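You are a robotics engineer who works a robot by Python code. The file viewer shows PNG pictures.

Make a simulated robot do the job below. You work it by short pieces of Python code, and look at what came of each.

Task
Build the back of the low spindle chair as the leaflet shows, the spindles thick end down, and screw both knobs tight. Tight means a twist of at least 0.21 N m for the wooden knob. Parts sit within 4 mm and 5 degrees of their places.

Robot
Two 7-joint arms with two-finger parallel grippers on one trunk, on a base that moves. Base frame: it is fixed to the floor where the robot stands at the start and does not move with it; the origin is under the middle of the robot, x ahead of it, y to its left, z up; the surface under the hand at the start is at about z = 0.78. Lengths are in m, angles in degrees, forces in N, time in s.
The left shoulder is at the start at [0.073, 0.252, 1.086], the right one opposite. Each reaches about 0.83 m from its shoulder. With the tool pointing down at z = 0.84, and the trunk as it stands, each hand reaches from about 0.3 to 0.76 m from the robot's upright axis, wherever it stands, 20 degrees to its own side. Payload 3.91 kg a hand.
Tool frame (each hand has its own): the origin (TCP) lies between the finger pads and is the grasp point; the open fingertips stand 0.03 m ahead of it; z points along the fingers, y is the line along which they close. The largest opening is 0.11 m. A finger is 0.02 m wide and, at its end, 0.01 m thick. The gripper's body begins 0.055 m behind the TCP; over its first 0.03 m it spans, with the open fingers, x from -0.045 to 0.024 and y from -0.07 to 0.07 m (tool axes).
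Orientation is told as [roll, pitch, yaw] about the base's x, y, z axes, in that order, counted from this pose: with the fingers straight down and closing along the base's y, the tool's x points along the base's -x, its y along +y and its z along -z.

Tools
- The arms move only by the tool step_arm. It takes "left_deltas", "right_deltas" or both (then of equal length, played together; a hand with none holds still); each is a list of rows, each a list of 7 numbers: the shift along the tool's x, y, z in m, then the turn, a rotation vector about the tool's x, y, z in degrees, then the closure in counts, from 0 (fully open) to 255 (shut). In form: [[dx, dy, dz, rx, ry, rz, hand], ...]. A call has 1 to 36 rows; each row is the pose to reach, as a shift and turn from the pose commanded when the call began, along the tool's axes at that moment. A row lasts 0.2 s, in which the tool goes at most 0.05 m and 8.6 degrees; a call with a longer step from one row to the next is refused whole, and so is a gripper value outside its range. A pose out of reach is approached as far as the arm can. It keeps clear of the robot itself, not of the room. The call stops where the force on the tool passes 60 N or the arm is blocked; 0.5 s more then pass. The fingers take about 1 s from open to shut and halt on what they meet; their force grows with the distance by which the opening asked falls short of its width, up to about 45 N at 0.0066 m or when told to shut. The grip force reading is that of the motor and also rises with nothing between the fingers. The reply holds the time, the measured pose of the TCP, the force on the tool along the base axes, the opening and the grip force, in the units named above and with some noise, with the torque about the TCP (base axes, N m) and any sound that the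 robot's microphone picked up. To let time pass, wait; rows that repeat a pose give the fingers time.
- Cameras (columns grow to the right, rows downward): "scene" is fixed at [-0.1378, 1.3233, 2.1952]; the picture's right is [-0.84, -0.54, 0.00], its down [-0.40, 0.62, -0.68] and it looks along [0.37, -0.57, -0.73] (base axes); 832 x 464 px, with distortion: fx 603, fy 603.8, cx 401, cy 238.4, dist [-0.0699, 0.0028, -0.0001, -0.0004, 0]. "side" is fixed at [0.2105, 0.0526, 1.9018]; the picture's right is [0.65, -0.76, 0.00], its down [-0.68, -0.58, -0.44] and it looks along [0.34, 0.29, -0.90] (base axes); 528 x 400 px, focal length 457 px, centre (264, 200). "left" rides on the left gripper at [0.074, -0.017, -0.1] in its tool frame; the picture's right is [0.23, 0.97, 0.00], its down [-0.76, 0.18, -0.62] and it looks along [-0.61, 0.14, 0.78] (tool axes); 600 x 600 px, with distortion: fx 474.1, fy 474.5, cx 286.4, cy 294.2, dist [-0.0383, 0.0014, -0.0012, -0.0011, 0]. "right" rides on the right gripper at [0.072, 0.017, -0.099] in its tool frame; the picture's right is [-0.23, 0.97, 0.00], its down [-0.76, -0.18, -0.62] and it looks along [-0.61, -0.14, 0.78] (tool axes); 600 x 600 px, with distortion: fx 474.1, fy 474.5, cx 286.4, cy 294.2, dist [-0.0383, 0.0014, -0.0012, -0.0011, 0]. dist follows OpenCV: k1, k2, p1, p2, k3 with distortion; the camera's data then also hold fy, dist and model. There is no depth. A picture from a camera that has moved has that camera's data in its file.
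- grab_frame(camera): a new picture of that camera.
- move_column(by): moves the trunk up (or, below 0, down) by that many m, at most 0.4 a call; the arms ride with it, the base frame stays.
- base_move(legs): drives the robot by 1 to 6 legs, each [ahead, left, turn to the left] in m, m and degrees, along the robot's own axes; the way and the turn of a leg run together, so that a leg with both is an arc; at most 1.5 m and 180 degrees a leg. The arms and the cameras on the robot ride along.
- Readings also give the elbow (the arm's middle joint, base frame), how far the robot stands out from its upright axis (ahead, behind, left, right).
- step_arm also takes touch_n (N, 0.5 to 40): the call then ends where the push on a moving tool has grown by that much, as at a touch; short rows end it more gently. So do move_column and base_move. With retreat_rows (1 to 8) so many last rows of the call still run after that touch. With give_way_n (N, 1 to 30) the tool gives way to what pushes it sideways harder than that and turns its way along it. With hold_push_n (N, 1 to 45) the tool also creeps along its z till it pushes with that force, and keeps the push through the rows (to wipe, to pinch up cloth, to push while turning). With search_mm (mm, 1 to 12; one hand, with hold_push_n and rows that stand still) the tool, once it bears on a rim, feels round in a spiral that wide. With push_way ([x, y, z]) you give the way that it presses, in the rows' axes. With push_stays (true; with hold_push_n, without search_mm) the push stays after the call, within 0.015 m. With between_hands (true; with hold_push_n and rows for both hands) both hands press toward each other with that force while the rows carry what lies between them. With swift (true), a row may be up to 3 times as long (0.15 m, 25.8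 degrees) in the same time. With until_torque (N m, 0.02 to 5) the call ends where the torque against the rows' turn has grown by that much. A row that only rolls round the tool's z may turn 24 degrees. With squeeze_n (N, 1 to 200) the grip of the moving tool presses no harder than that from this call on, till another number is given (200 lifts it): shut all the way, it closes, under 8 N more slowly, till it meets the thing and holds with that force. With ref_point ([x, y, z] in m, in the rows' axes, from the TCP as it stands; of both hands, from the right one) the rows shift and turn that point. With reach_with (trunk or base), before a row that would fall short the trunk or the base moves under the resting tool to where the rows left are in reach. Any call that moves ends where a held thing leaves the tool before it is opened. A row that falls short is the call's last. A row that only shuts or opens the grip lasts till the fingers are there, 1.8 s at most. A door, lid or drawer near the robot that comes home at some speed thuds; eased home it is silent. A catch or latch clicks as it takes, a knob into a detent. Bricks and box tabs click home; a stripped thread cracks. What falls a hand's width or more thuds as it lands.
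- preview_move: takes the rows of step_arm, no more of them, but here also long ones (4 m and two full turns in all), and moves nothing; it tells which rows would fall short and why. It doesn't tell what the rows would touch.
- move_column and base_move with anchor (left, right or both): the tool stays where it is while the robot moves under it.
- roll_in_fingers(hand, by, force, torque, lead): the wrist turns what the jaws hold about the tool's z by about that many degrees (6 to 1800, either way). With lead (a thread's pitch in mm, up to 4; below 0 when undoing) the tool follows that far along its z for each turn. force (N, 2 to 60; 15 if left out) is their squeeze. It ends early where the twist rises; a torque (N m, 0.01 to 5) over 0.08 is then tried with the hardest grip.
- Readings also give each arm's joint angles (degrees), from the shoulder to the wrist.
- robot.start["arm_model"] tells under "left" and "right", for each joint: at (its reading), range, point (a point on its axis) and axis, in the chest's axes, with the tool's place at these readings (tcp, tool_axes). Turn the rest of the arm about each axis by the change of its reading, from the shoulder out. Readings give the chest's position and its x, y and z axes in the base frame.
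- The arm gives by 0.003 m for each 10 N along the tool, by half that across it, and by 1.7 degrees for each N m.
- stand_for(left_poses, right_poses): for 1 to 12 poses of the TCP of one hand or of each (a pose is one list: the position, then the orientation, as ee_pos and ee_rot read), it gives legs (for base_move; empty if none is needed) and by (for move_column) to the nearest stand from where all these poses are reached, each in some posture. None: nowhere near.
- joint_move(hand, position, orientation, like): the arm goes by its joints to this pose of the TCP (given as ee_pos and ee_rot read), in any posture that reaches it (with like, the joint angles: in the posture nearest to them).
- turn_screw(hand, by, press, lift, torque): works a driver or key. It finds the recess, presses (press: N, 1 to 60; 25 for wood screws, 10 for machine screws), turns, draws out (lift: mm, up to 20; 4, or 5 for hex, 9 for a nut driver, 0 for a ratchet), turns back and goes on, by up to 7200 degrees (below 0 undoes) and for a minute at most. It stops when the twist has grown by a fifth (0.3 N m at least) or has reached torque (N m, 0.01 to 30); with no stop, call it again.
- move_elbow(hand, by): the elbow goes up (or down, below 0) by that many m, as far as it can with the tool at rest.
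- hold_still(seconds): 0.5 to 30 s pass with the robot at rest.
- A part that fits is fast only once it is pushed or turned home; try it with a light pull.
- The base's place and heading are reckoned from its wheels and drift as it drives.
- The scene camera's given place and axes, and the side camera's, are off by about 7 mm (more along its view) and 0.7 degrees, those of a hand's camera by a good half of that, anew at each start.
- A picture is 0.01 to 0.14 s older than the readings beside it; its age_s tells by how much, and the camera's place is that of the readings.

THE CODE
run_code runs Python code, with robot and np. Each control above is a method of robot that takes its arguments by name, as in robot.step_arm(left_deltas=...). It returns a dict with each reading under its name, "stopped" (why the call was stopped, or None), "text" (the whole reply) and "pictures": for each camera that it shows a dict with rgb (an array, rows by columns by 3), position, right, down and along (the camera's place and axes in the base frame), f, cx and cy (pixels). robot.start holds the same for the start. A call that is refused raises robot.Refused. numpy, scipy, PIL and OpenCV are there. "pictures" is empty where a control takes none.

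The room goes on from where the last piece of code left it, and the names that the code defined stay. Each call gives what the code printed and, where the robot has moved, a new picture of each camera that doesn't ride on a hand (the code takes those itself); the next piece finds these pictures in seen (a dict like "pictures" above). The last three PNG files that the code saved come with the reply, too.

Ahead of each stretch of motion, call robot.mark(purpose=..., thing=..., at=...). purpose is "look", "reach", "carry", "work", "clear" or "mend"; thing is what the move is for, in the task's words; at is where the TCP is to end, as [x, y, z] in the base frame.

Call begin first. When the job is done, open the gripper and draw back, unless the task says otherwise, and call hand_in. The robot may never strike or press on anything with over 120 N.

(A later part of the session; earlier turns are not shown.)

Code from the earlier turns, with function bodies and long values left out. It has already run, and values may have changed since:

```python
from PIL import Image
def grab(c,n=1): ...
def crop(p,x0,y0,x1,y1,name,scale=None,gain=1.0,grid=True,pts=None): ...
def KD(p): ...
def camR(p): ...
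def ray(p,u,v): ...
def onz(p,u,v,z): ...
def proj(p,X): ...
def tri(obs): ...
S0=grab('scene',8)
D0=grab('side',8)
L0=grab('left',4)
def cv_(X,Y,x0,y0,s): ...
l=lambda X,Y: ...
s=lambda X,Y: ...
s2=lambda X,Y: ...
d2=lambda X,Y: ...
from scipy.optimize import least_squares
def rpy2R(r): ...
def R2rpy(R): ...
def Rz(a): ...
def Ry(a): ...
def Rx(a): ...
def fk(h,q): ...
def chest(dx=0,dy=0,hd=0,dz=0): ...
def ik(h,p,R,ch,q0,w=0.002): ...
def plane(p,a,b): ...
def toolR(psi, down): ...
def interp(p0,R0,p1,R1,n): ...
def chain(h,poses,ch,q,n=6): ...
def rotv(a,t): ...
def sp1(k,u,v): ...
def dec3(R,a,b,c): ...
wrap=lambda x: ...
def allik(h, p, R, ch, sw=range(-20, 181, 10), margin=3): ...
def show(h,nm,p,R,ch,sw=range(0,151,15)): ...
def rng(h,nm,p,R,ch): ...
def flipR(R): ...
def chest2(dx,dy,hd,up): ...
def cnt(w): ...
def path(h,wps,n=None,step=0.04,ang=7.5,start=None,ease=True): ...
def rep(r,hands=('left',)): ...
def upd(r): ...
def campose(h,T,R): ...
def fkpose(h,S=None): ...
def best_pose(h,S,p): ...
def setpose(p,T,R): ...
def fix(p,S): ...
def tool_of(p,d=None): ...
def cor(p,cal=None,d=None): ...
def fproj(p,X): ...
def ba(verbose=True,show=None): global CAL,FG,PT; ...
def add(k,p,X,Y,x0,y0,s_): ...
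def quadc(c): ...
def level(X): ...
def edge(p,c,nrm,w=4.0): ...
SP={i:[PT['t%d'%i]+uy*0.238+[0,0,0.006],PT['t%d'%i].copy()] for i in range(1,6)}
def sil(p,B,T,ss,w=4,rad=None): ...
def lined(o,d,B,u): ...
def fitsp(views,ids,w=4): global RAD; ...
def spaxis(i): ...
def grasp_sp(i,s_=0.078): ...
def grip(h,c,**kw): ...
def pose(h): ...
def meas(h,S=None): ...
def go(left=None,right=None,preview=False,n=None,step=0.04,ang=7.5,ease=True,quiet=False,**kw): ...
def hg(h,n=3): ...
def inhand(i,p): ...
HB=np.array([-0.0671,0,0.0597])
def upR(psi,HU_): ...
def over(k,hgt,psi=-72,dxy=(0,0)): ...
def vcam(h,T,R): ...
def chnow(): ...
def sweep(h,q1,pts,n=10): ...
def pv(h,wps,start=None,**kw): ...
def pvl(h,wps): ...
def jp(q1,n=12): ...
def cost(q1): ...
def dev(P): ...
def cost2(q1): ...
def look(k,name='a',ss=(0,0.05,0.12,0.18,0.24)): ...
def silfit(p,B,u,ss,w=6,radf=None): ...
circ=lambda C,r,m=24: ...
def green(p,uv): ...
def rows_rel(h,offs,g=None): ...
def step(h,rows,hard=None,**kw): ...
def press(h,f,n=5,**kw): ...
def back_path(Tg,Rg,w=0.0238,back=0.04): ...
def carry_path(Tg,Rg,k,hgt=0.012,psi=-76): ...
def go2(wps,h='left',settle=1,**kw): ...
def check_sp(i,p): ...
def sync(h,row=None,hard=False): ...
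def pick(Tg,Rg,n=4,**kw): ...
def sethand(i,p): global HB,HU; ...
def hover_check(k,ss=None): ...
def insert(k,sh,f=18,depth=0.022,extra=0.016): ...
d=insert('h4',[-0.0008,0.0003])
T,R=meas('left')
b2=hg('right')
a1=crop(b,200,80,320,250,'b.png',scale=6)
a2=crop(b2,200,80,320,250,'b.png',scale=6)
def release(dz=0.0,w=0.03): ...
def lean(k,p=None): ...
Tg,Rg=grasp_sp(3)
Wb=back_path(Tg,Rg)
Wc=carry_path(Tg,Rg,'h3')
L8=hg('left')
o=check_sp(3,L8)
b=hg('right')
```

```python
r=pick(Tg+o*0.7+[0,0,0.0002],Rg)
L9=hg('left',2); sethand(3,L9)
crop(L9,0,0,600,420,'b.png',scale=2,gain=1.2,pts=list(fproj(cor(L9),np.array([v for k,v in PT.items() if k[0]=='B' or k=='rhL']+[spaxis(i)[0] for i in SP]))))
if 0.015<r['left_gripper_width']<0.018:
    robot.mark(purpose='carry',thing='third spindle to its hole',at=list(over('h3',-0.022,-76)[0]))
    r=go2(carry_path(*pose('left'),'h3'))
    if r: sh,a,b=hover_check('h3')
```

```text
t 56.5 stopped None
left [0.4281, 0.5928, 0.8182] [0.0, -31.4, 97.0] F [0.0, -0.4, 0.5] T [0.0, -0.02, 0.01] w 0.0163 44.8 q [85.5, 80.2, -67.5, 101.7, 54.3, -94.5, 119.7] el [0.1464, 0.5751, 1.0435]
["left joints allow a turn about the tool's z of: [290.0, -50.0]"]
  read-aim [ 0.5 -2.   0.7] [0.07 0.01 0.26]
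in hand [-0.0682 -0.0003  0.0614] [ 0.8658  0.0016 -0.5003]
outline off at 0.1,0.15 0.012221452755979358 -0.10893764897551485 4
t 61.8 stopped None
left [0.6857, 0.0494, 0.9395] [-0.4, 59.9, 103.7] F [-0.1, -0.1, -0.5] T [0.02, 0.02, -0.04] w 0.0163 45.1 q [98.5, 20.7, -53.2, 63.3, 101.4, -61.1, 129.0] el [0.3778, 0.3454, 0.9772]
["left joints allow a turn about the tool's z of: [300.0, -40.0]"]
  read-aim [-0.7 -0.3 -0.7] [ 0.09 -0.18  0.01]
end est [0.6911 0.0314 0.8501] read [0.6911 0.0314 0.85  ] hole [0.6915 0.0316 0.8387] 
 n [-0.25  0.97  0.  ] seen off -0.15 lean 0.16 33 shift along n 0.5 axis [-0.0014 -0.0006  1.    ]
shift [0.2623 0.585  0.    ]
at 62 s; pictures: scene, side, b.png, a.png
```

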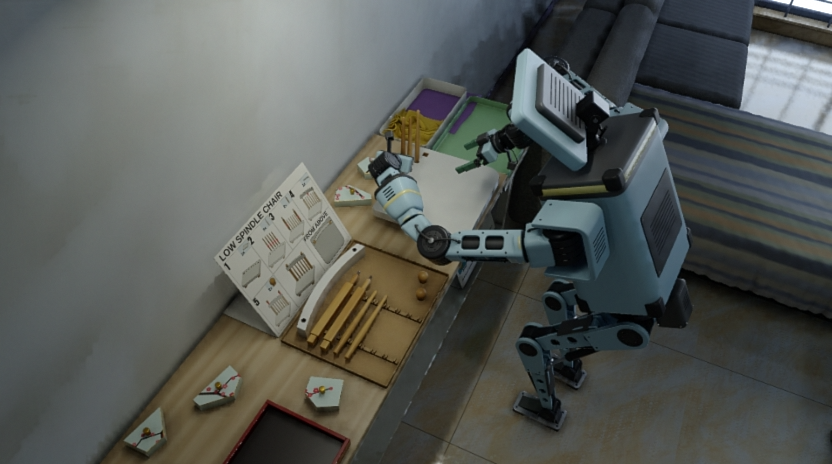

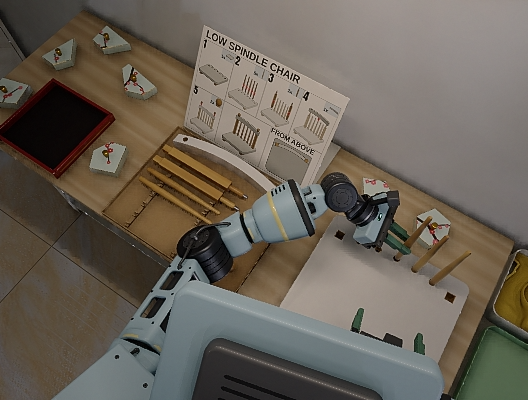

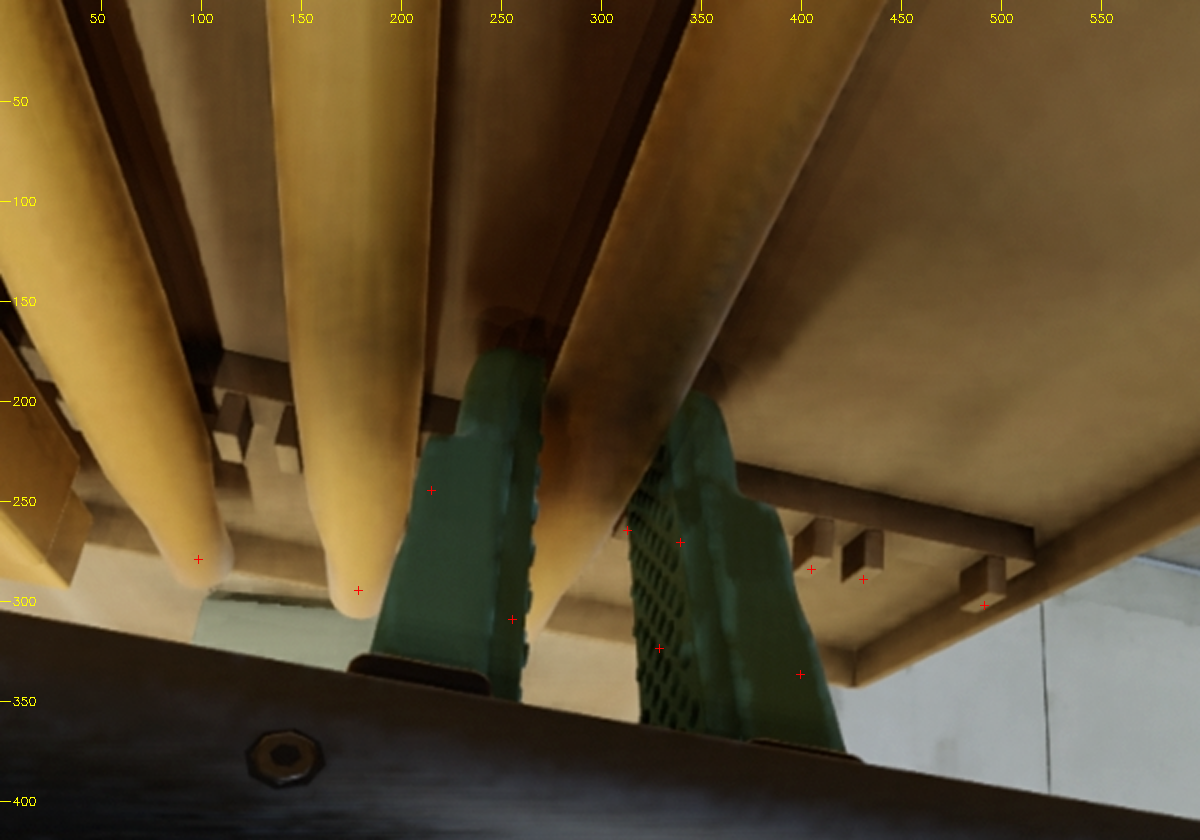

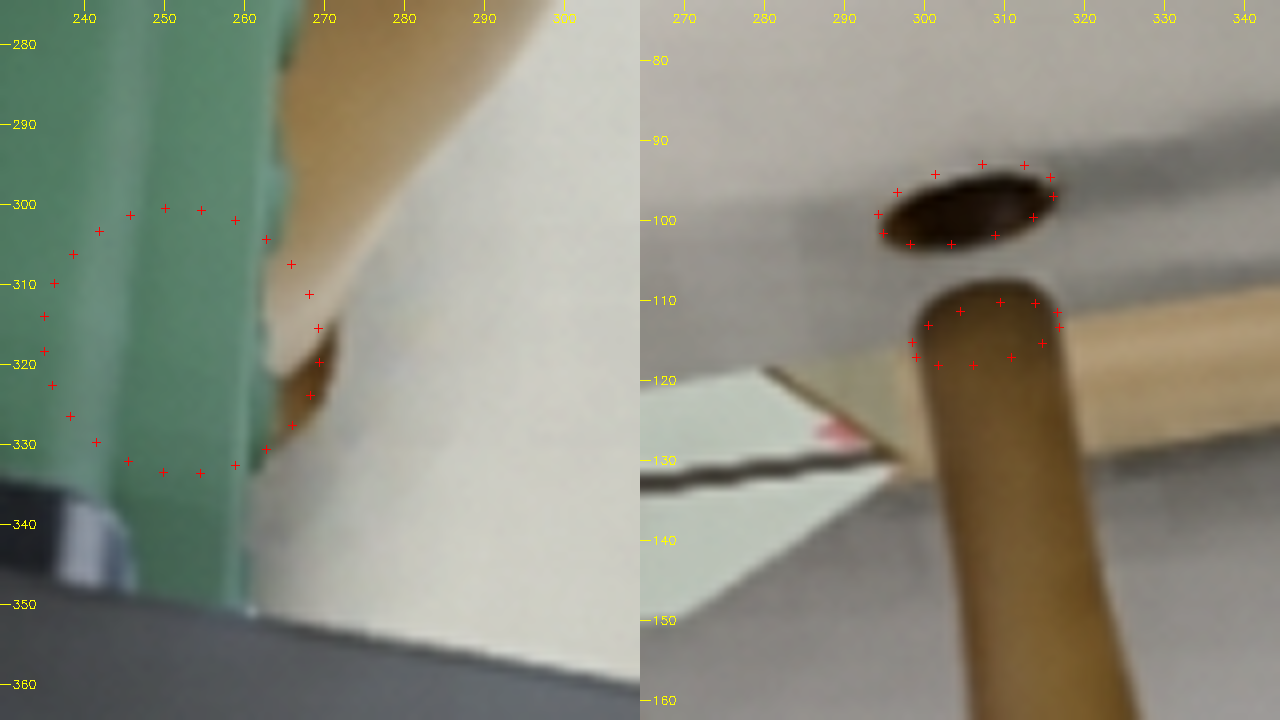

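```python
robot.mark(purpose='carry',thing='third spindle into its hole',at=list(over('h3',-0.022,-76)[0]))
d=insert('h3',[-0.0007,0.0003],f=15)
if d>0.0185:
    robot.mark(purpose='clear',thing='third spindle',at=list(pose('left')[0]-pose('left')[1][:,2]*0.05))
    r=release(); lean('h3')
    Tg,Rg=grasp_sp(4); Wb=back_path(Tg,Rg); Wc=carry_path(Tg,Rg,'h2')
    print(pvl('left',[w[:2] for w in Wb]+[(Tg,Rg)]+Wc))
    robot.mark(purpose='reach',thing='fourth spindle',at=list(Tg))
    r=go2(Wb)
    L10=hg('left'); o=check_sp(4,L10); check_sp(5,L10)
    crop(L10,0,0,600,420,'a.png',scale=3,gain=1.2,pts=list(fproj(cor(L10),np.array([v for k,v in PT.items() if k[0]=='B' or k=='rhL']+[spaxis(i)[0] for i in SP]))))
    b=hg('right'); [lean(k,b) for k in ('h5','h4','h3')]; crop(b,50,40,550,400,'b.png',scale=2)
```

```text
t 64.4 stopped stopped in row 11 (left hand): the force on the tool changed by as much as was asked; the commanded pose now lies on the row's line, as far along as the tool got
left [0.6856, 0.0501, 0.9086] [-0.8, 60.4, 103.3] F [-0.1, -0.8, 3.8] T [-0.02, -0.01, 0.02] w 0.0163 44.8 q [95.4, 20.4, -53.8, 62.2, 102.0, -58.8, 125.2] el [0.3716, 0.345, 0.9627]
["left joints allow a turn about the tool's z of: [290.0, -50.0]", "stopped in row 11 (left hand): the force on the tool changed by as much as was asked; the commanded pose now lies on the row's line, as far along as the tool got"]
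  resync; turn off by [-0.34 -0.43 -0.04]
depth 0.0201 end-hole [-0.5 -0.8]
t 65.0 stopped None
left [0.6842, 0.0485, 0.9065] [-0.4, 59.9, 103.7] F [0.2, 0.5, 0.7] T [0.02, 0.03, -0.01] w 0.0302 0.0 q [95.5, 20.5, -54.1, 62.4, 101.6, -58.9, 125.9] el [0.3691, 0.3469, 0.9638]
["left joints allow a turn about the tool's z of: [290.0, -50.0]"]
  read-aim [-1.  -1.  -1.9] [ 0.12 -0.11  0.04]
h3 foot -0.18 lean 0.09 32
every row is in reach
t 69.4 stopped None
left [0.4649, 0.5775, 0.8532] [0.1, -31.2, 96.7] F [-0.4, 0.9, 0.1] T [-0.01, 0.02, -0.01] w 0.0233 0.0 q [97.3, 74.8, -73.3, 97.0, 55.8, -99.7, 117.3] el [0.1814, 0.5665, 1.0458]
["left joints allow a turn about the tool's z of: [290.0, -50.0]"]
  read-aim [ 0.1 -0.9  1.2] [-0.16  0.08 -0.01]
spindle 4 n [ 0.98  0.12 -0.17] off at grip mm -1.06 slope 0.05 24 0.04
spindle 5 n [0.98 0.11 0.15] off at grip mm -0.83 slope -0.01 16 0.05
h5 foot 0.16 lean 0.06 32
h4 foot 0.18 lean 0.06 33
h3 foot -0.19 lean 0.09 33
at 69 s; pictures: scene, side, a.png, b.png
```

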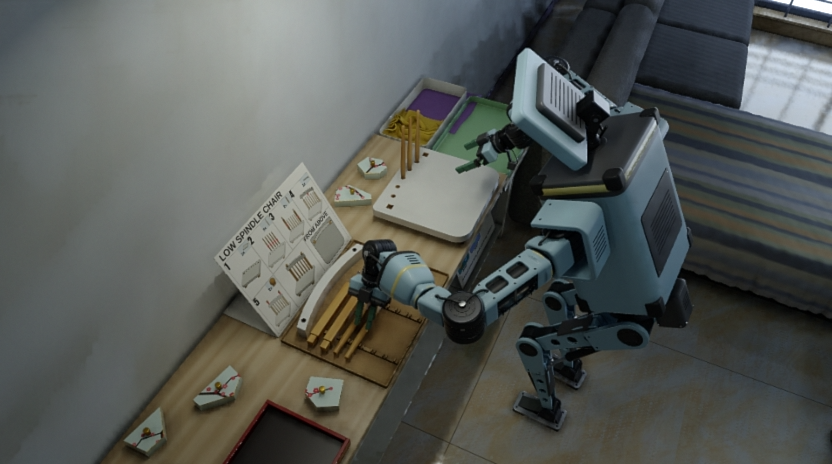

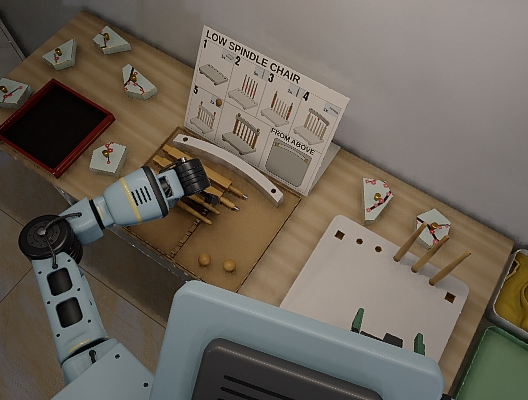

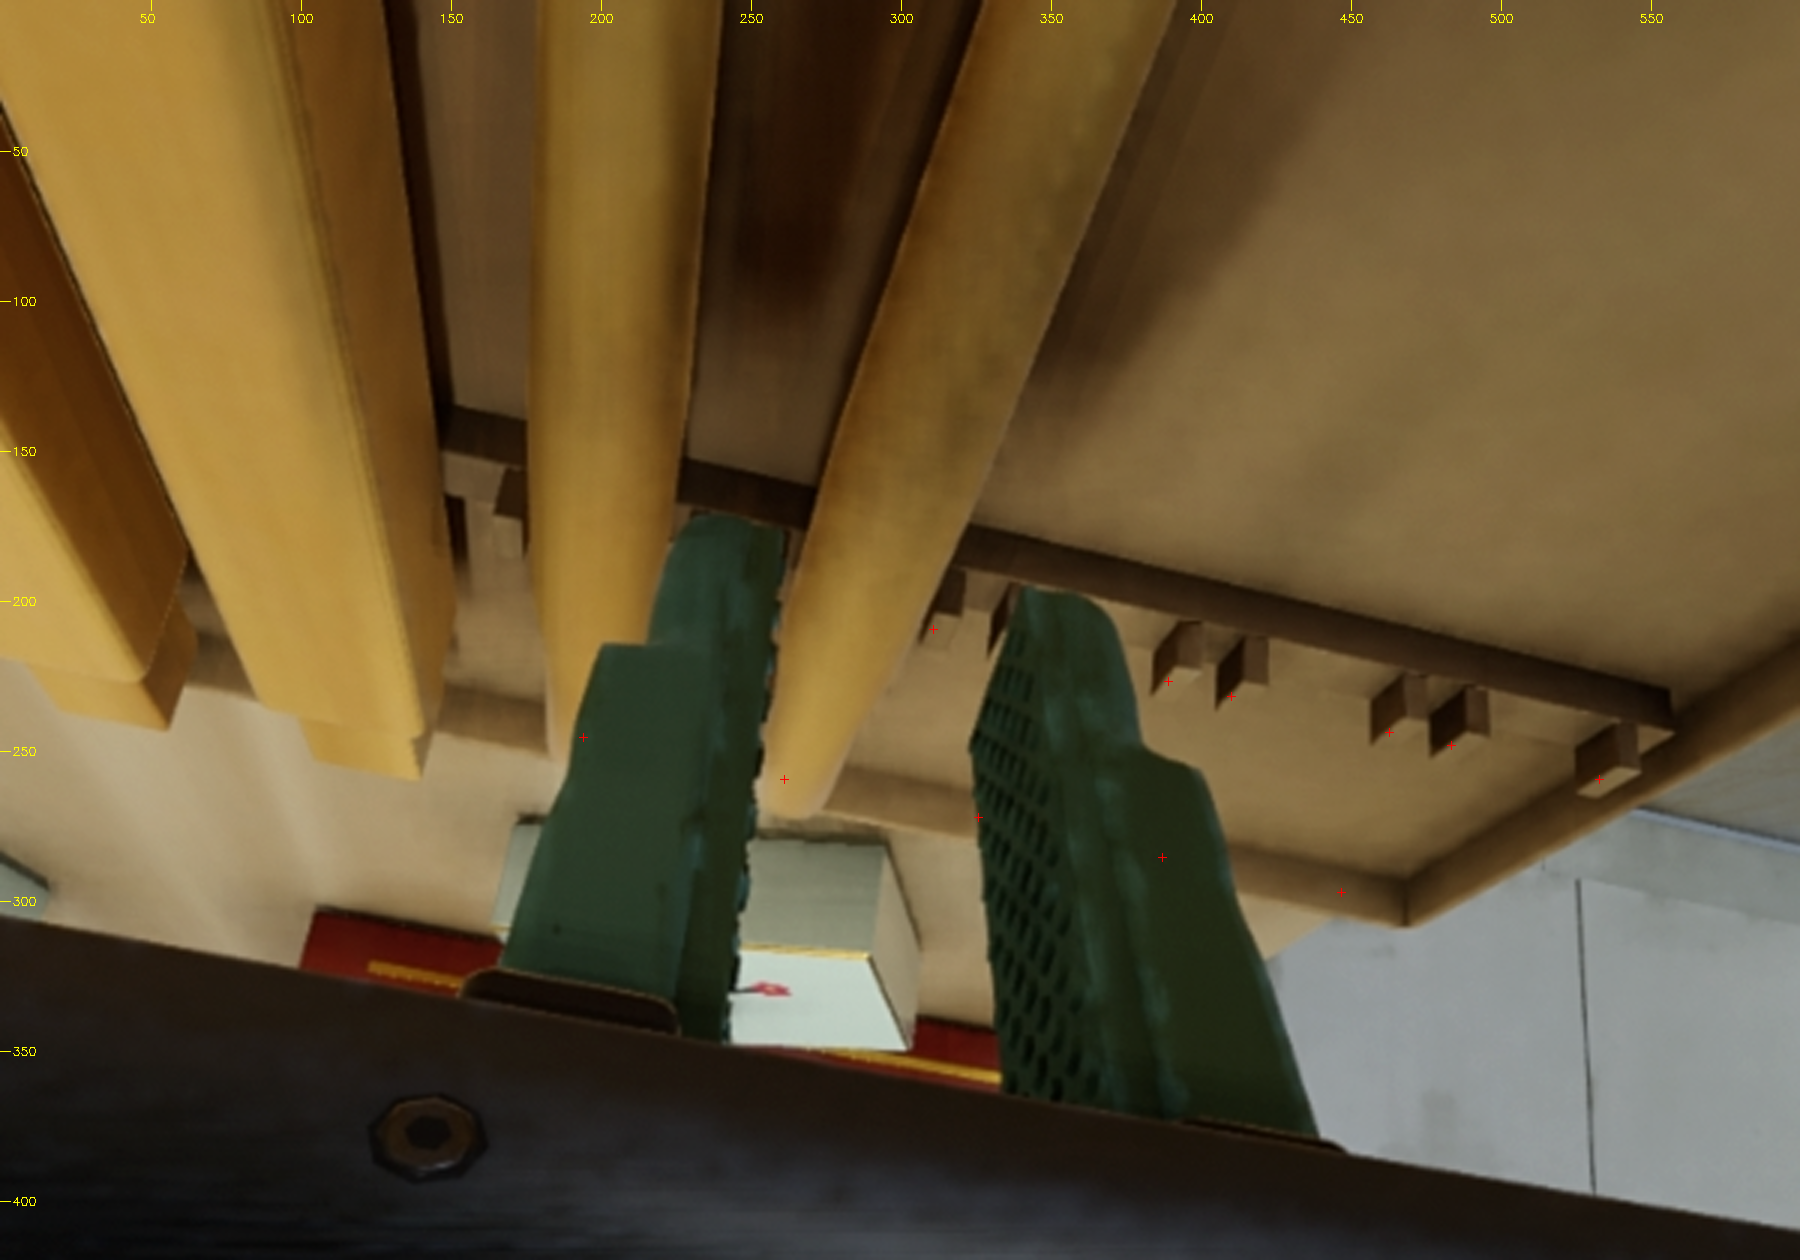

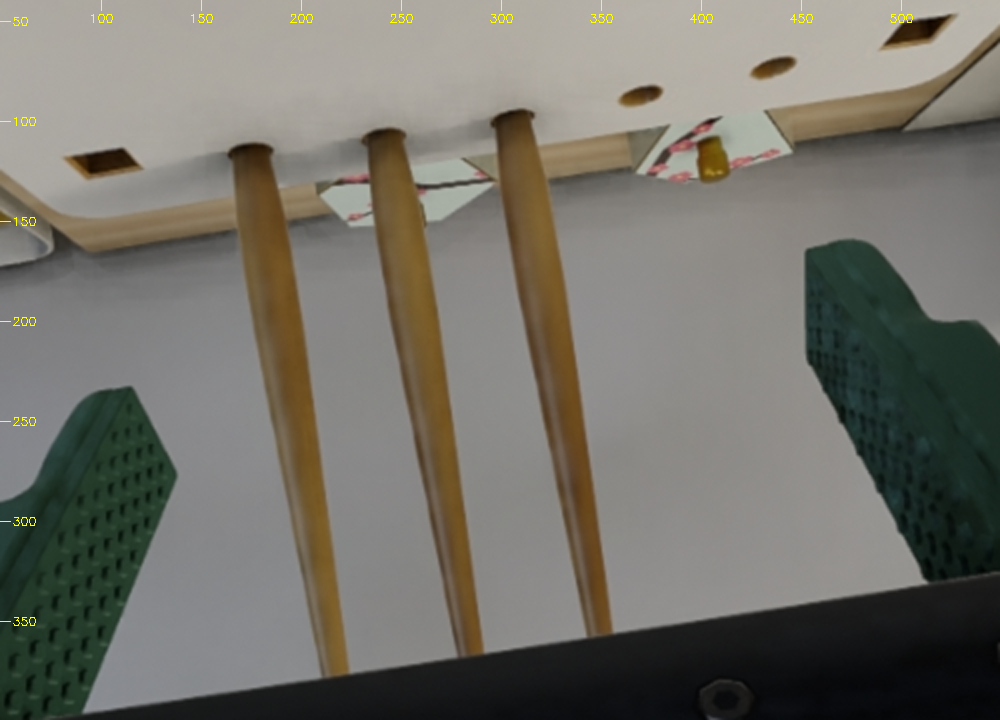

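```python
r=pick(Tg+o*0.9+[0,0,0.0003],Rg)
L11=hg('left',3); sethand(4,L11)
crop(L11,0,0,600,420,'b.png',scale=3,gain=1.2,pts=list(fproj(cor(L11),np.array([v for k,v in PT.items() if k[0]=='B' or k=='rhL']+[spaxis(i)[0] for i in SP]))))
if 0.015<r['left_gripper_width']<0.018:
    robot.mark(purpose='carry',thing='fourth spindle to its hole',at=list(over('h2',-0.022,-76)[0]))
    r=go2(carry_path(*pose('left'),'h2'))
    if r: sh,a,b=hover_check('h2')
```

```text
t 70.9 stopped None
left [0.4607, 0.601, 0.8157] [0.2, -31.1, 96.7] F [-0.3, 0.3, 0.2] T [-0.01, -0.01, 0.0] w 0.0163 44.8 q [93.2, 75.1, -74.3, 93.0, 54.4, -93.1, 116.3] el [0.1782, 0.5646, 1.041]
["left joints allow a turn about the tool's z of: [290.0, -50.0]"]
  read-aim [-0.5  1.7 -2.4] [-0.26  0.14  0.03]
in hand [-0.0673 -0.0011  0.0591] [ 0.8668 -0.     -0.4987]
outline off at 0.1,0.15 -0.19748137225523976 0.0554994011252465 11
t 75.7 stopped None
left [0.6782, 0.0968, 0.9381] [-0.3, 60.0, 103.8] F [0.8, -0.4, -1.1] T [0.0, 0.08, -0.01] w 0.0163 44.9 q [98.2, 27.6, -55.6, 66.7, 107.2, -61.1, 126.4] el [0.3636, 0.3856, 0.9846]
["left joints allow a turn about the tool's z of: [300.0, -50.0]"]
  read-aim [ 0.1  0.4 -0.5] [ 0.13 -0.11  0.04]
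end est [0.683  0.0792 0.8503] read [0.6831 0.0795 0.8502] hole [0.6828 0.0788 0.8387] 
 n [-0.38  0.93  0.  ] seen off 1.54 lean -0.2 33 shift along n -1.49 axis [-0.001  -0.0011  1.    ]
shift [ 0.3187 -1.4798  0.    ]
at 76 s; pictures: scene, side, b.png, a.png
```

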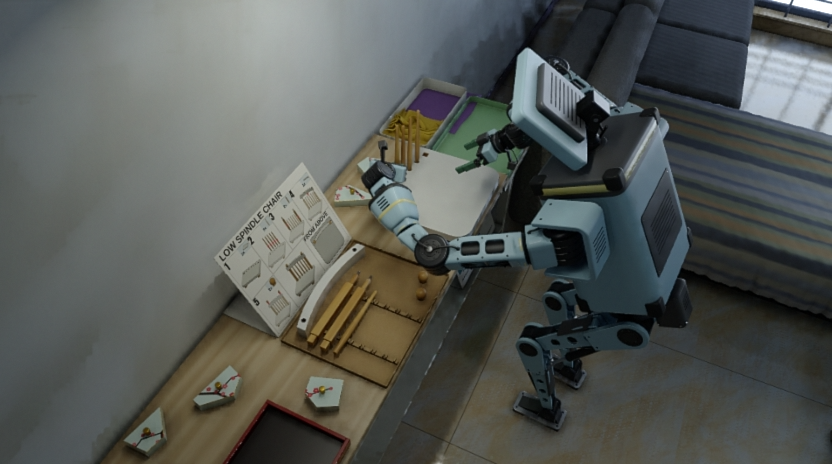

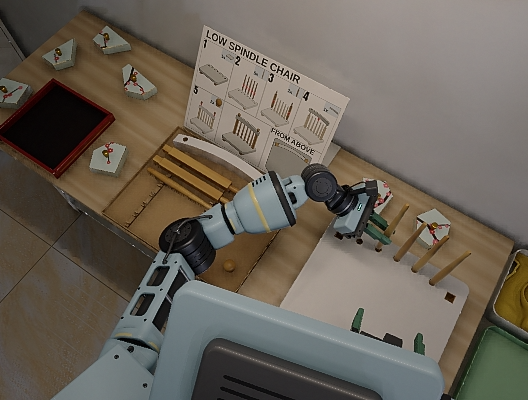

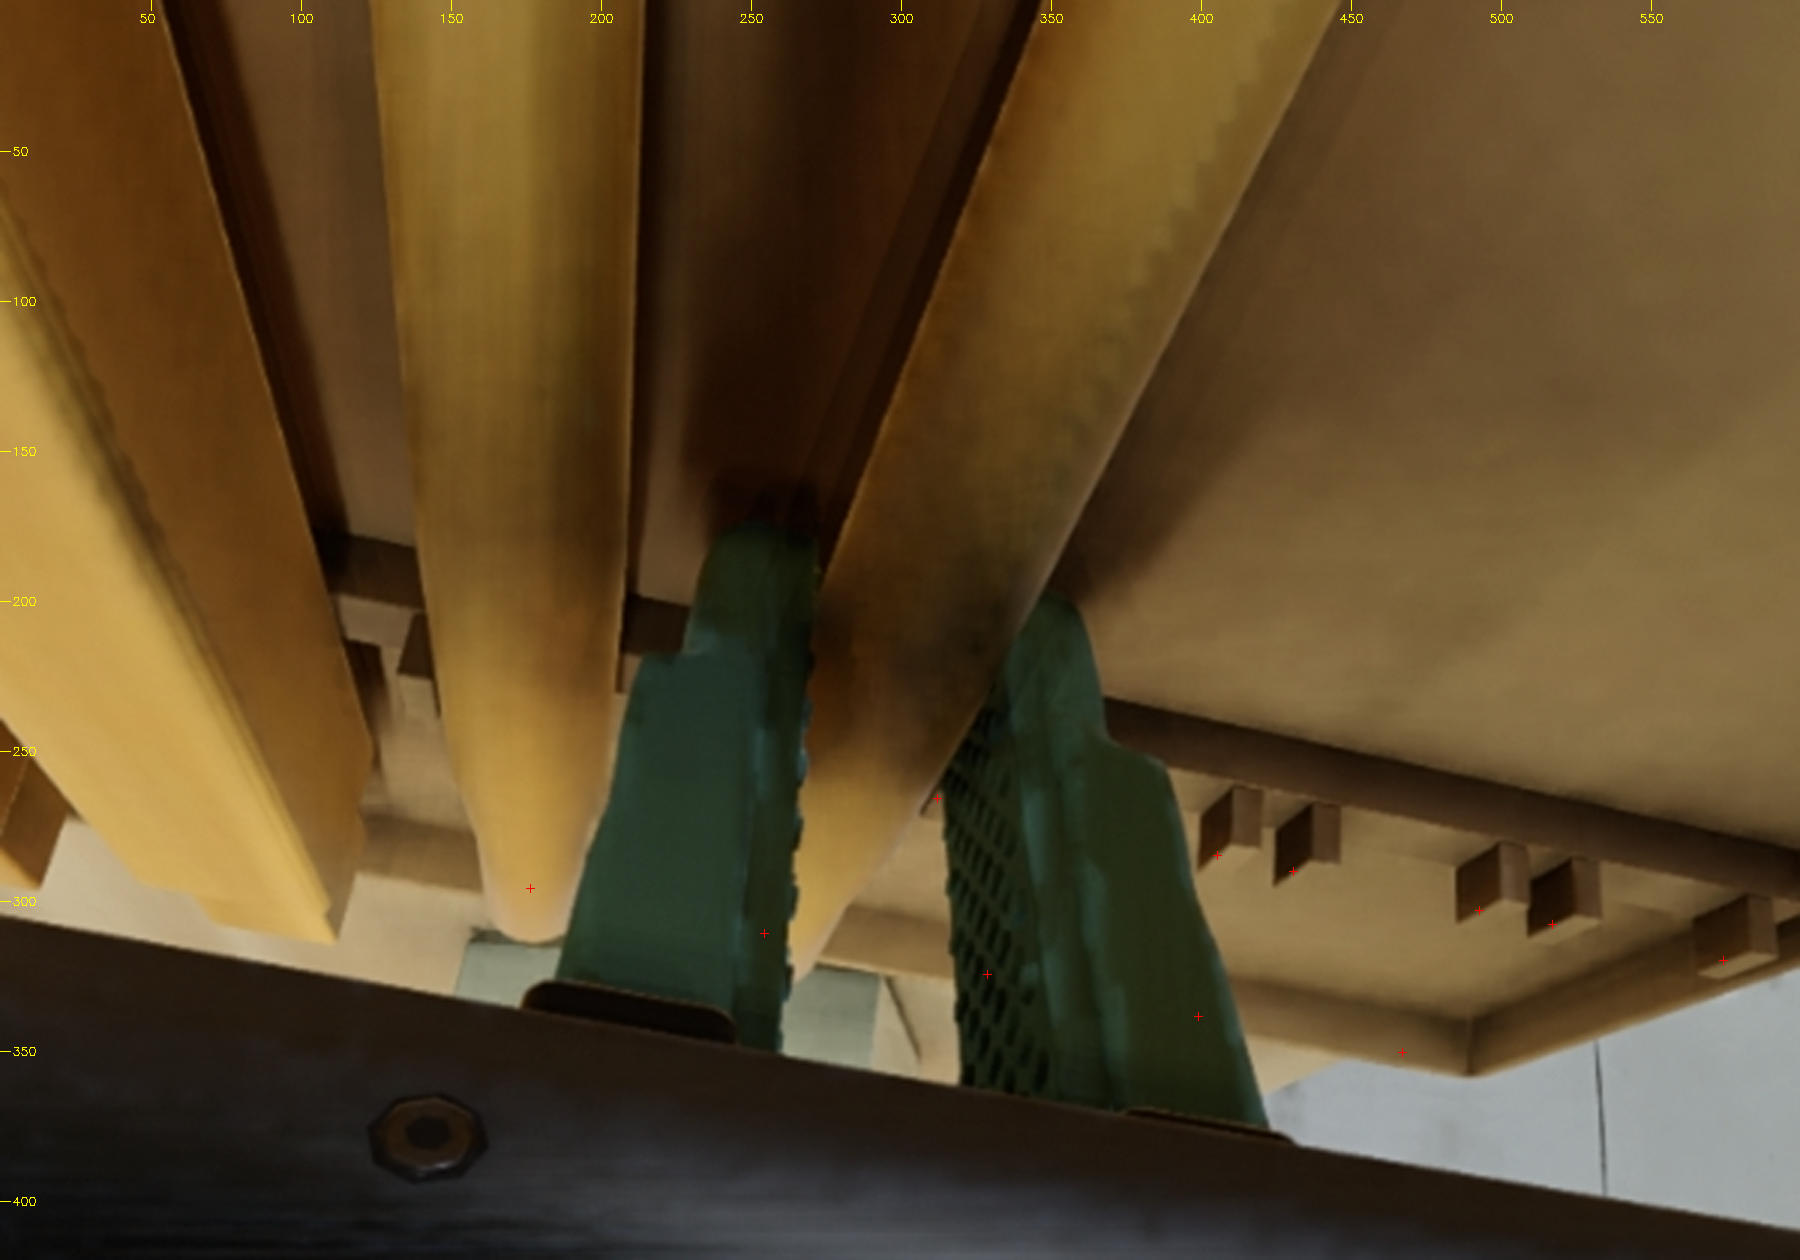

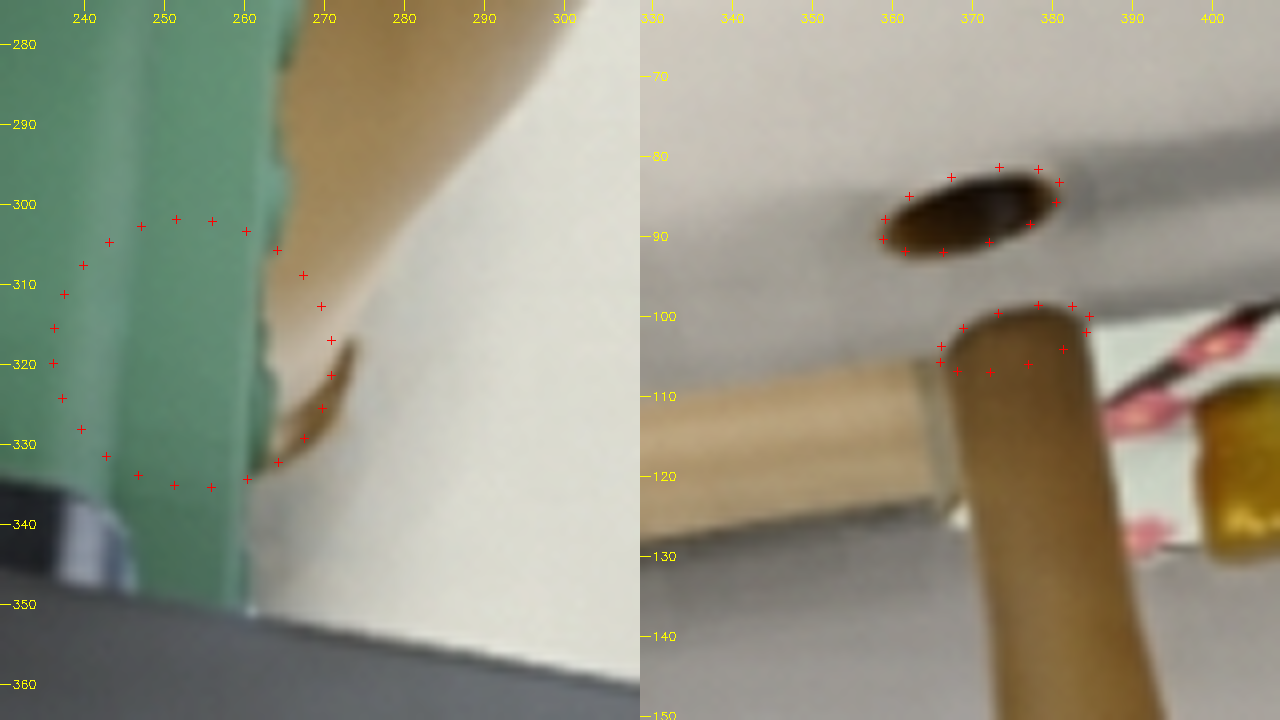

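```python
d=insert('h2',[-0.0007,-0.002],f=15)
if d>0.0185:
    robot.mark(purpose='clear',thing='fourth spindle',at=list(pose('left')[0]-pose('left')[1][:,2]*0.05))
    r=release(); lean('h2')
# finger outline in the tool frame (front face x=+0.0095), from L10
def ontool(p,X,Y,x=0.0095):
    o,dd=ray(cor(p),*cv_(X,Y,0,0,3)); T,R=tool_of(p); o=R.T@(o-T); dd=R.T@dd; return o+dd*(x-o[0])/dd[0]
for xy in [(1022,587),(1085,592),(1115,630),(1141,745),(1200,768),(1240,905),(1320,1135)]: print(xy,ontool(L10,*xy)*1000)
a1=crop(L0,160,255,500,375,'a.png',scale=5,gain=1.3)
crop(L10,0,130,200,290,'b.png',scale=7,gain=1.0)
```

```text
t 78.4 stopped stopped in row 11 (left hand): the force on the tool changed by as much as was asked; the commanded pose now lies on the row's line, as far along as the tool got
left [0.6772, 0.094, 0.9037] [-0.5, 60.2, 103.5] F [0.4, 0.4, 3.0] T [-0.06, -0.02, -0.01] w 0.0163 45.1 q [94.5, 26.6, -54.7, 65.3, 106.5, -59.6, 122.7] el [0.3575, 0.3807, 0.9658]
["left joints allow a turn about the tool's z of: [290.0, -50.0]", "stopped in row 11 (left hand): the force on the tool changed by as much as was asked; the commanded pose now lies on the row's line, as far along as the tool got"]
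  resync; turn off by [-0.12 -0.26 -0.07]
depth 0.023 end-hole [-0.5 -2.3]
t 79.0 stopped None
left [0.6769, 0.0927, 0.9029] [0.0, 59.8, 103.9] F [0.4, 1.1, 0.4] T [0.0, -0.03, 0.0] w 0.0304 0.0 q [94.6, 26.6, -55.0, 65.5, 106.2, -59.8, 123.3] el [0.3575, 0.3807, 0.9658]
["left joints allow a turn about the tool's z of: [290.0, -50.0]"]
  read-aim [-0.5 -1.2 -1. ] [ 0.24  0.11 -0.12]
h2 foot -0.28 lean 0.06 32
(1022, 587) [ 9.5    12.453  30.0319]
(1085, 592) [ 9.5    19.5429 32.3118]
(1115, 630) [ 9.5    21.8448 25.0843]
(1141, 745) [ 9.5    21.2734  3.5949]
(1200, 768) [ 9.5    26.5452  1.8415]
(1240, 905) [  9.5     26.2066 -17.3927]
(1320, 1135) [  9.5     26.803  -40.8688]
at 79 s; pictures: scene, side, a.png, b.png
```

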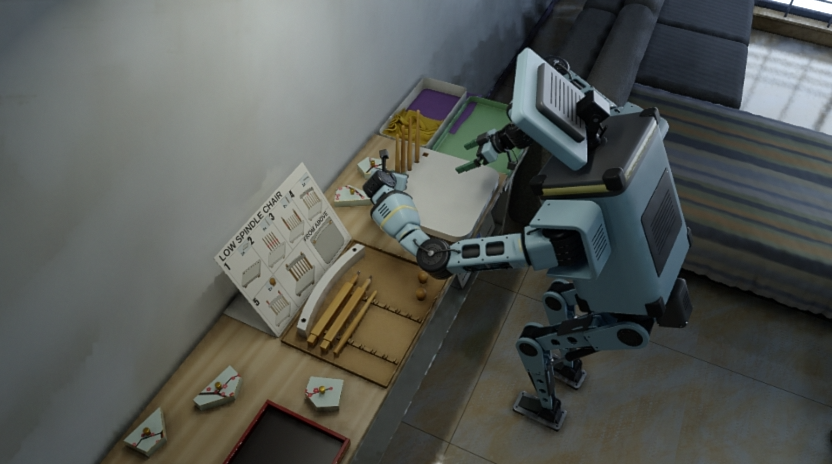

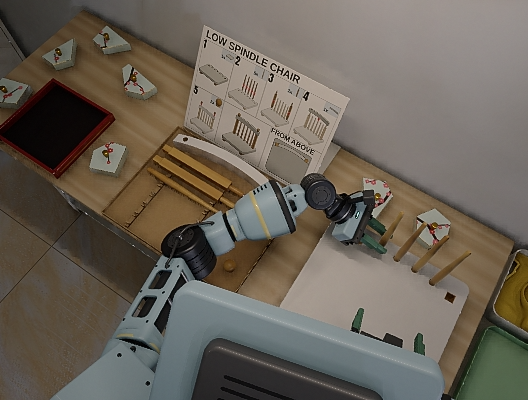

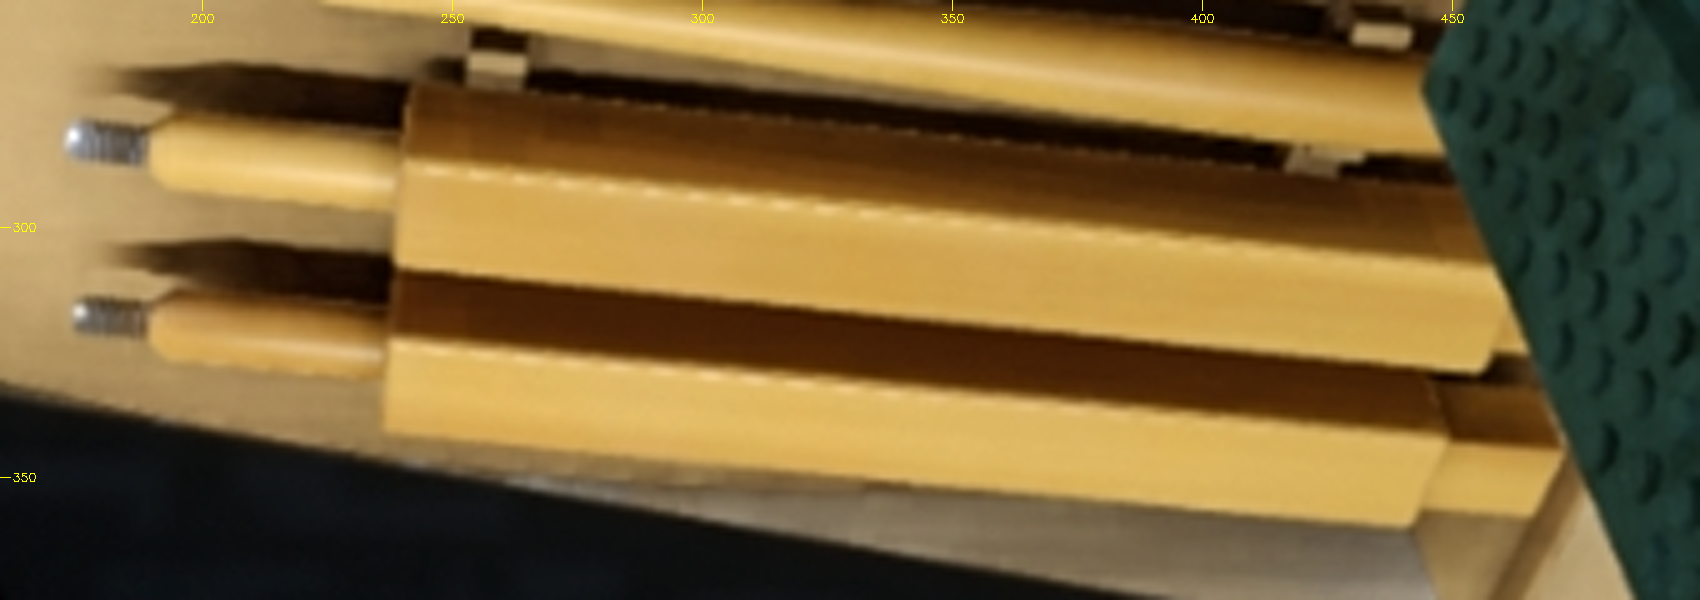

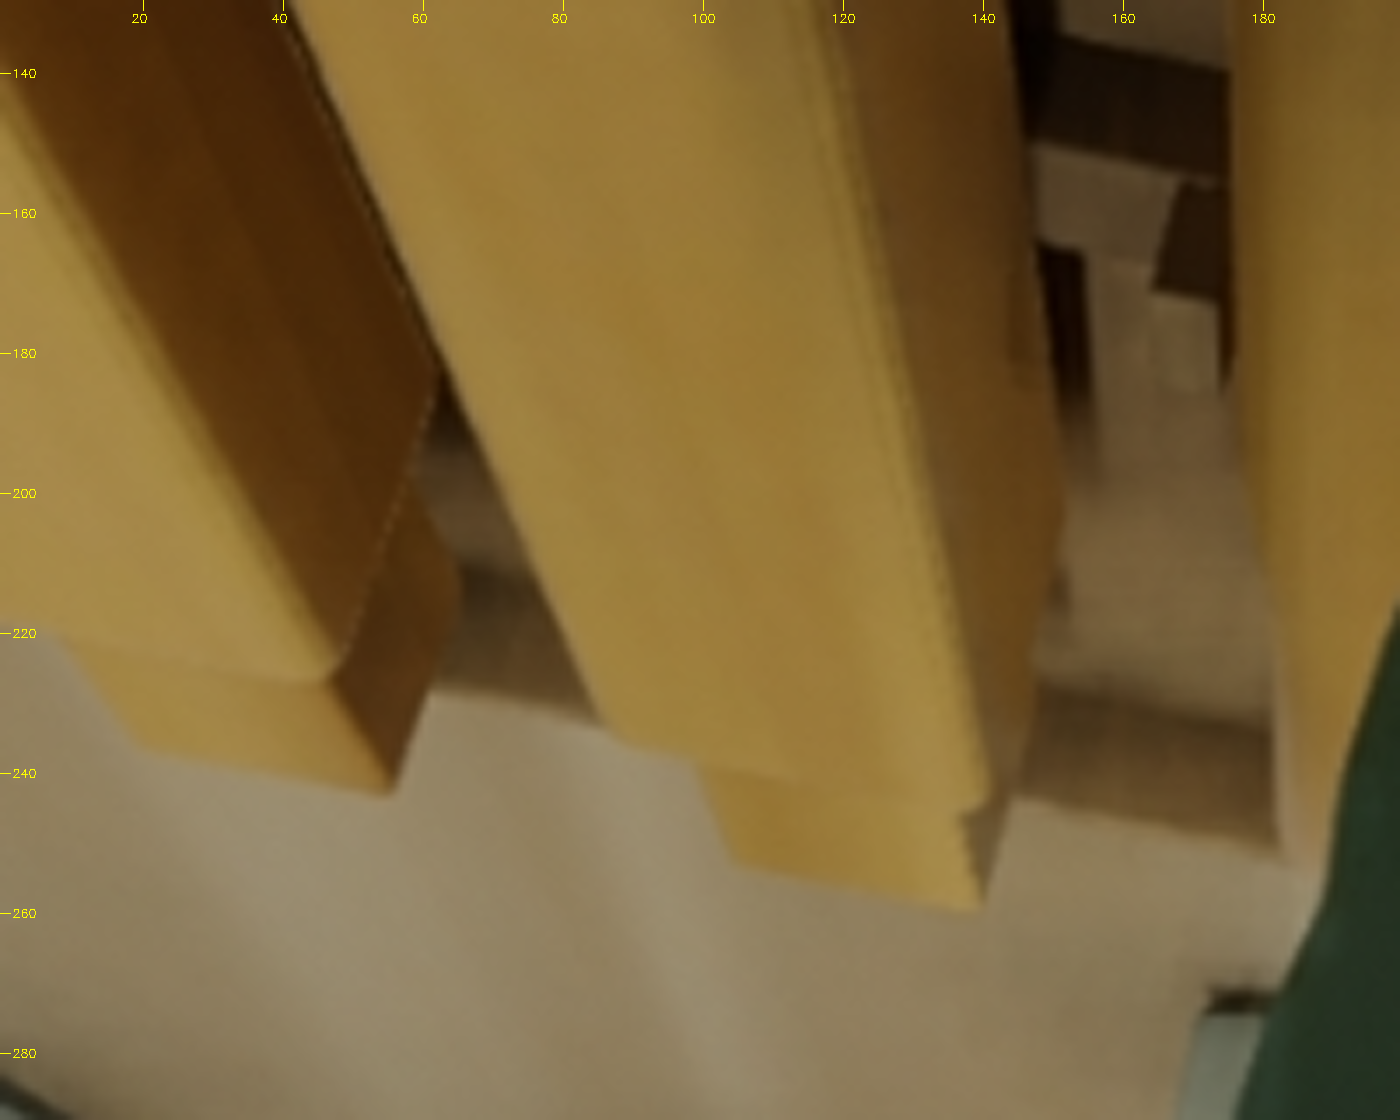

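```python
# post frame: s along the post from the tenon's end, w toward +x (far), v up
PO=[]
def po(p,j,part,sw,sv,end,X,Y,x0=0,y0=0,sc=3): PO.append((p,j,part,sw,sv,end,cv_(X,Y,x0,y0,sc)))
c0=(160,255,5); c1=(0,130,7)
for j,part,sw,sv,end,X,Y in [(0,'b',-1,1,1,404,162),(0,'b',1,1,1,393,267),(0,'b',-1,-1,1,411,87),(0,'b',1,1,0,1485,373),(1,'b',-1,1,1,390,340),(1,'b',1,1,1,384,430),(1,'b',-1,1,0,1448,436),(1,'b',1,1,0,1411,527),(1,'t',-1,1,0,1563,449),(1,'t',1,1,0,1533,516),(0,'tip',0,0,0,65,140),(1,'tip',0,0,0,71,314),(0,'pin',0,0,0,148,146),(1,'pin',0,0,0,148,319)]: po(L0,j,part,sw,sv,end,X,Y,*c0)
for a in [(0,'t',-1,1,0,980,911),(0,'t',1,1,0,737,862),(0,'b',-1,1,0,992,812),(0,'b',1,1,0,608,742),(0,'b',-1,-1,0,1068,510),(1,'t',-1,1,0,394,797),(1,'t',1,1,0,138,748),(1,'t',-1,-1,0,462,580),(1,'b',-1,1,0,338,684),(1,'b',-1,-1,0,442,375)]: po(L10,*a,*c1)
for a in [(0,'t',-1,1,0,335,941),(0,'t',1,1,0,213,921),(0,'b',-1,-1,0,375,760)]: po(L11,*a)
for a in [(0,'t',-1,1,0,197,724),(0,'t',1,1,0,85,704),(0,'t',-1,-1,0,229,637),(0,'b',-1,-1,0,220,552),(0,'b',-1,1,0,178,674)]: po(L8,*a)
for p,xs in ((S0,[(605,280),(533,252)]),(D0,[(776,598),(831,524)])):
    for j,(X,Y) in enumerate(xs): po(p,j,'tip',0,0,0,X,Y,*((270,230,6) if p is S0 else (110,110,6)))
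BL=[(L10,[('B1',1607,782),('B2',1457,740),('B3',1395,727),('B4',1240,696),('B5',1178,680)]),(L8,[('B1',1402,724),('B2',1245,684),('B3',1180,668),('B5',940,618)]),(L11,[('B1',1737,966),('B2',1563,928),('B3',1492,912),('B4',1305,873),('B5',1230,858)])]
def ppt(x,j,part,sw,sv,end):
    z,a,b,Lt,Lb,Lp,Ls=x[:7]; X0,Y0,yaw=x[7+3*j:10+3*j]; u=np.array([np.cos(yaw),np.sin(yaw),0]); w=np.array([-u[1],u[0],0])
    s_={'t':0,'b':Lt+end*Lb,'pin':Lt+Lb+Lp,'tip':Lt+Lb+Lp+Ls}[part]; h=b if part=='t' else a
    return np.array([X0,Y0,z])+u*s_+w*sw*h+np.array([0,0,sv*h])
def fpo(x,rep=False):
    D={id(p):np.r_[x[13+3*i:16+3*i],0,0,0] for i,(p,_) in enumerate(BL)}; cp={}; r=list(x[13:]/0.001)
    for p,j,part,sw,sv,end,uv in PO:
        if id(p) not in cp: cp[id(p)]=cor(p,None,D.get(id(p)))
        e=fproj(cp[id(p)],ppt(x,j,part,sw,sv,end))[0]-uv; r+=list(e/(0.6 if part=='t' else 1.0))
        if rep: print(j,part,sw,sv,end,e.round(1),end='; ')
    for p,ls in BL:
        for k,X,Y in ls: r+=list((fproj(cp[id(p)],PT[k])[0]-cv_(X,Y,0,0,3))/0.8)
    return np.array(r)
o_=least_squares(fpo,np.r_[0.803,0.012,0.009,0.022,0.2,0.045,0.015,0.523,0.69,np.radians(-83.2),0.565,0.695,np.radians(-83.2),np.zeros(9)],x_scale=0.001,loss='soft_l1')
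XP=o_.x; fpo(XP,True); print('\n',XP[:7],XP[7:9],np.degrees(XP[9]),XP[10:12],np.degrees(XP[12]),XP[13:]*1000)
B,u=spaxis(5); G=B+u*0.078; w=np.array([-u[1],u[0],0]); print('gap axis to post face',(np.r_[XP[7:9],XP[0]]-G)@w-XP[1],'post top over axis',XP[0]+XP[1]-G[2], 'post gap',(XP[10:12]-XP[7:9])@w[:2]-2*XP[1])
```

```text
0 b -1 1 1 [-0.3  0. ]; 0 b 1 1 1 [ 0.3 -0.2]; 0 b -1 -1 1 [ 0.5 -0.9]; 0 b 1 1 0 [-0.  -0.2]; 1 b -1 1 1 [-0.1 -0. ]; 1 b 1 1 1 [-0.3  0.4]; 1 b -1 1 0 [1. 1.]; 1 b 1 1 0 [0.3 0. ]; 1 t -1 1 0 [0.  0.7]; 1 t 1 1 0 [-0.4 -0. ]; 0 tip 0 0 0 [ 0.1 -0. ]; 1 tip 0 0 0 [ 0.3 -0.1]; 0 pin 0 0 0 [-0.2  0.4]; 1 pin 0 0 0 [0.2 0.4]; 0 t -1 1 0 [-0.  -0.3]; 0 t 1 1 0 [-0.3 -0.1]; 0 b -1 1 0 [-1.3  0.4]; 0 b 1 1 0 [ 1.4 -0. ]; 0 b -1 -1 0 [-0.4 -0.2]; 1 t -1 1 0 [-0.1 -0.4]; 1 t 1 1 0 [ 0.3 -0.6]; 1 t -1 -1 0 [0.4 0.2]; 1 b -1 1 0 [-0.6  0.2]; 1 b -1 -1 0 [0.1 0.3]; 0 t -1 1 0 [0.5 1. ]; 0 t 1 1 0 [0.  0.1]; 0 b -1 -1 0 [-0.7 -2.3]; 0 t -1 1 0 [0.1 0.7]; 0 t 1 1 0 [1.1 0.2]; 0 t -1 -1 0 [-0.4 -0.8]; 0 b -1 -1 0 [ 0.2 -2. ]; 0 b -1 1 0 [-1.1  1.8]; 0 tip 0 0 0 [ 0.7 -0.7]; 1 tip 0 0 0 [ 0.7 -0.7]; 0 tip 0 0 0 [ 0.  -0.1]; 1 tip 0 0 0 [-0.4  0.6]; 
 [0.8048 0.0116 0.0086 0.0237 0.1986 0.0452 0.0141] [0.5208 0.699 ] -83.2610242240537 [0.5613 0.7038] -83.32042726870168 [ 0.9302  0.42    0.1444  0.3333  0.6685  0.8258  0.7557  1.2244 -0.5126]
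gap axis to post face 0.022997385238275048 post top over axis 0.016910226510860493 post gap 0.017693950309860002
at 79 s; pictures: none, as the robot has not moved
```

```python
def grasp_sp(i,s_=0.078,tilt=30,g=0.0212):
    B,u=spaxis(i); G=B+u*s_; R=toolR(np.degrees(np.arctan2(u[1],u[0])),91.35+tilt)
    return G-R[:,2]*g,R
Tg,Rg=grasp_sp(5,0.078,12,0.0247); Tg=Tg-w*0.0013
HB=Rg.T@(spaxis(5)[0]-Tg); HB[1]=0; HU=Rg.T@spaxis(5)[1]; print(HB,HU)
Wb=back_path(Tg,Rg,w=0.0235); Wb[-2]=([0.54,0.46,0.94],toolR(-82,78),cnt(0.0235)); Wc=carry_path(Tg,Rg,'h1',psi=-70); Wc[1]=([0.54,0.48,0.95],toolR(-78,65))
print(pvl('left',[x[:2] for x in Wb]+[(Tg,Rg)]+Wc)); print([np.round(x[0],3) for x in Wc])
robot.mark(purpose='reach',thing='fifth spindle',at=list(Tg))
r=go2(Wb)
L12=hg('left'); o=check_sp(5,L12)
PPT=[ppt(XP,j,part,sw,sv,0) for j in (0,1) for part in 'bt' for sw,sv in((-1,1),(1,1),(-1,-1))]
crop(L12,0,0,600,420,'a.png',scale=3,gain=1.2,pts=list(fproj(cor(L12),np.array([v for k,v in PT.items() if k[0]=='B' or k=='rhL']+[spaxis(5)[0]]+PPT))))
```

```text
[-0.0763  0.      0.0409] [ 0.9781  0.     -0.2079]
every row is in reach
[array([0.495, 0.608, 0.864]), array([0.54, 0.48, 0.95]), array([0.626, 0.268, 0.969]), array([0.661, 0.148, 0.934])]
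t 82.6 stopped None
left [0.4966, 0.6001, 0.8612] [-0.2, -13.4, 96.5] F [0.3, 0.2, 0.5] T [-0.01, -0.04, 0.0] w 0.024 0.0 q [97.4, 72.6, -66.5, 80.7, 70.0, -93.0, 102.9] el [0.1945, 0.561, 1.0458]
["left joints allow a turn about the tool's z of: [270.0, -70.0]"]
  read-aim [ 0.2  0.9 -1.2] [ 0.08 -0.18 -0.31]
spindle 5 n [ 0.99  0.12 -0.11] off at grip mm -1.5 slope 0.06 17 0.01
at 83 s; pictures: scene, side, a.png
```

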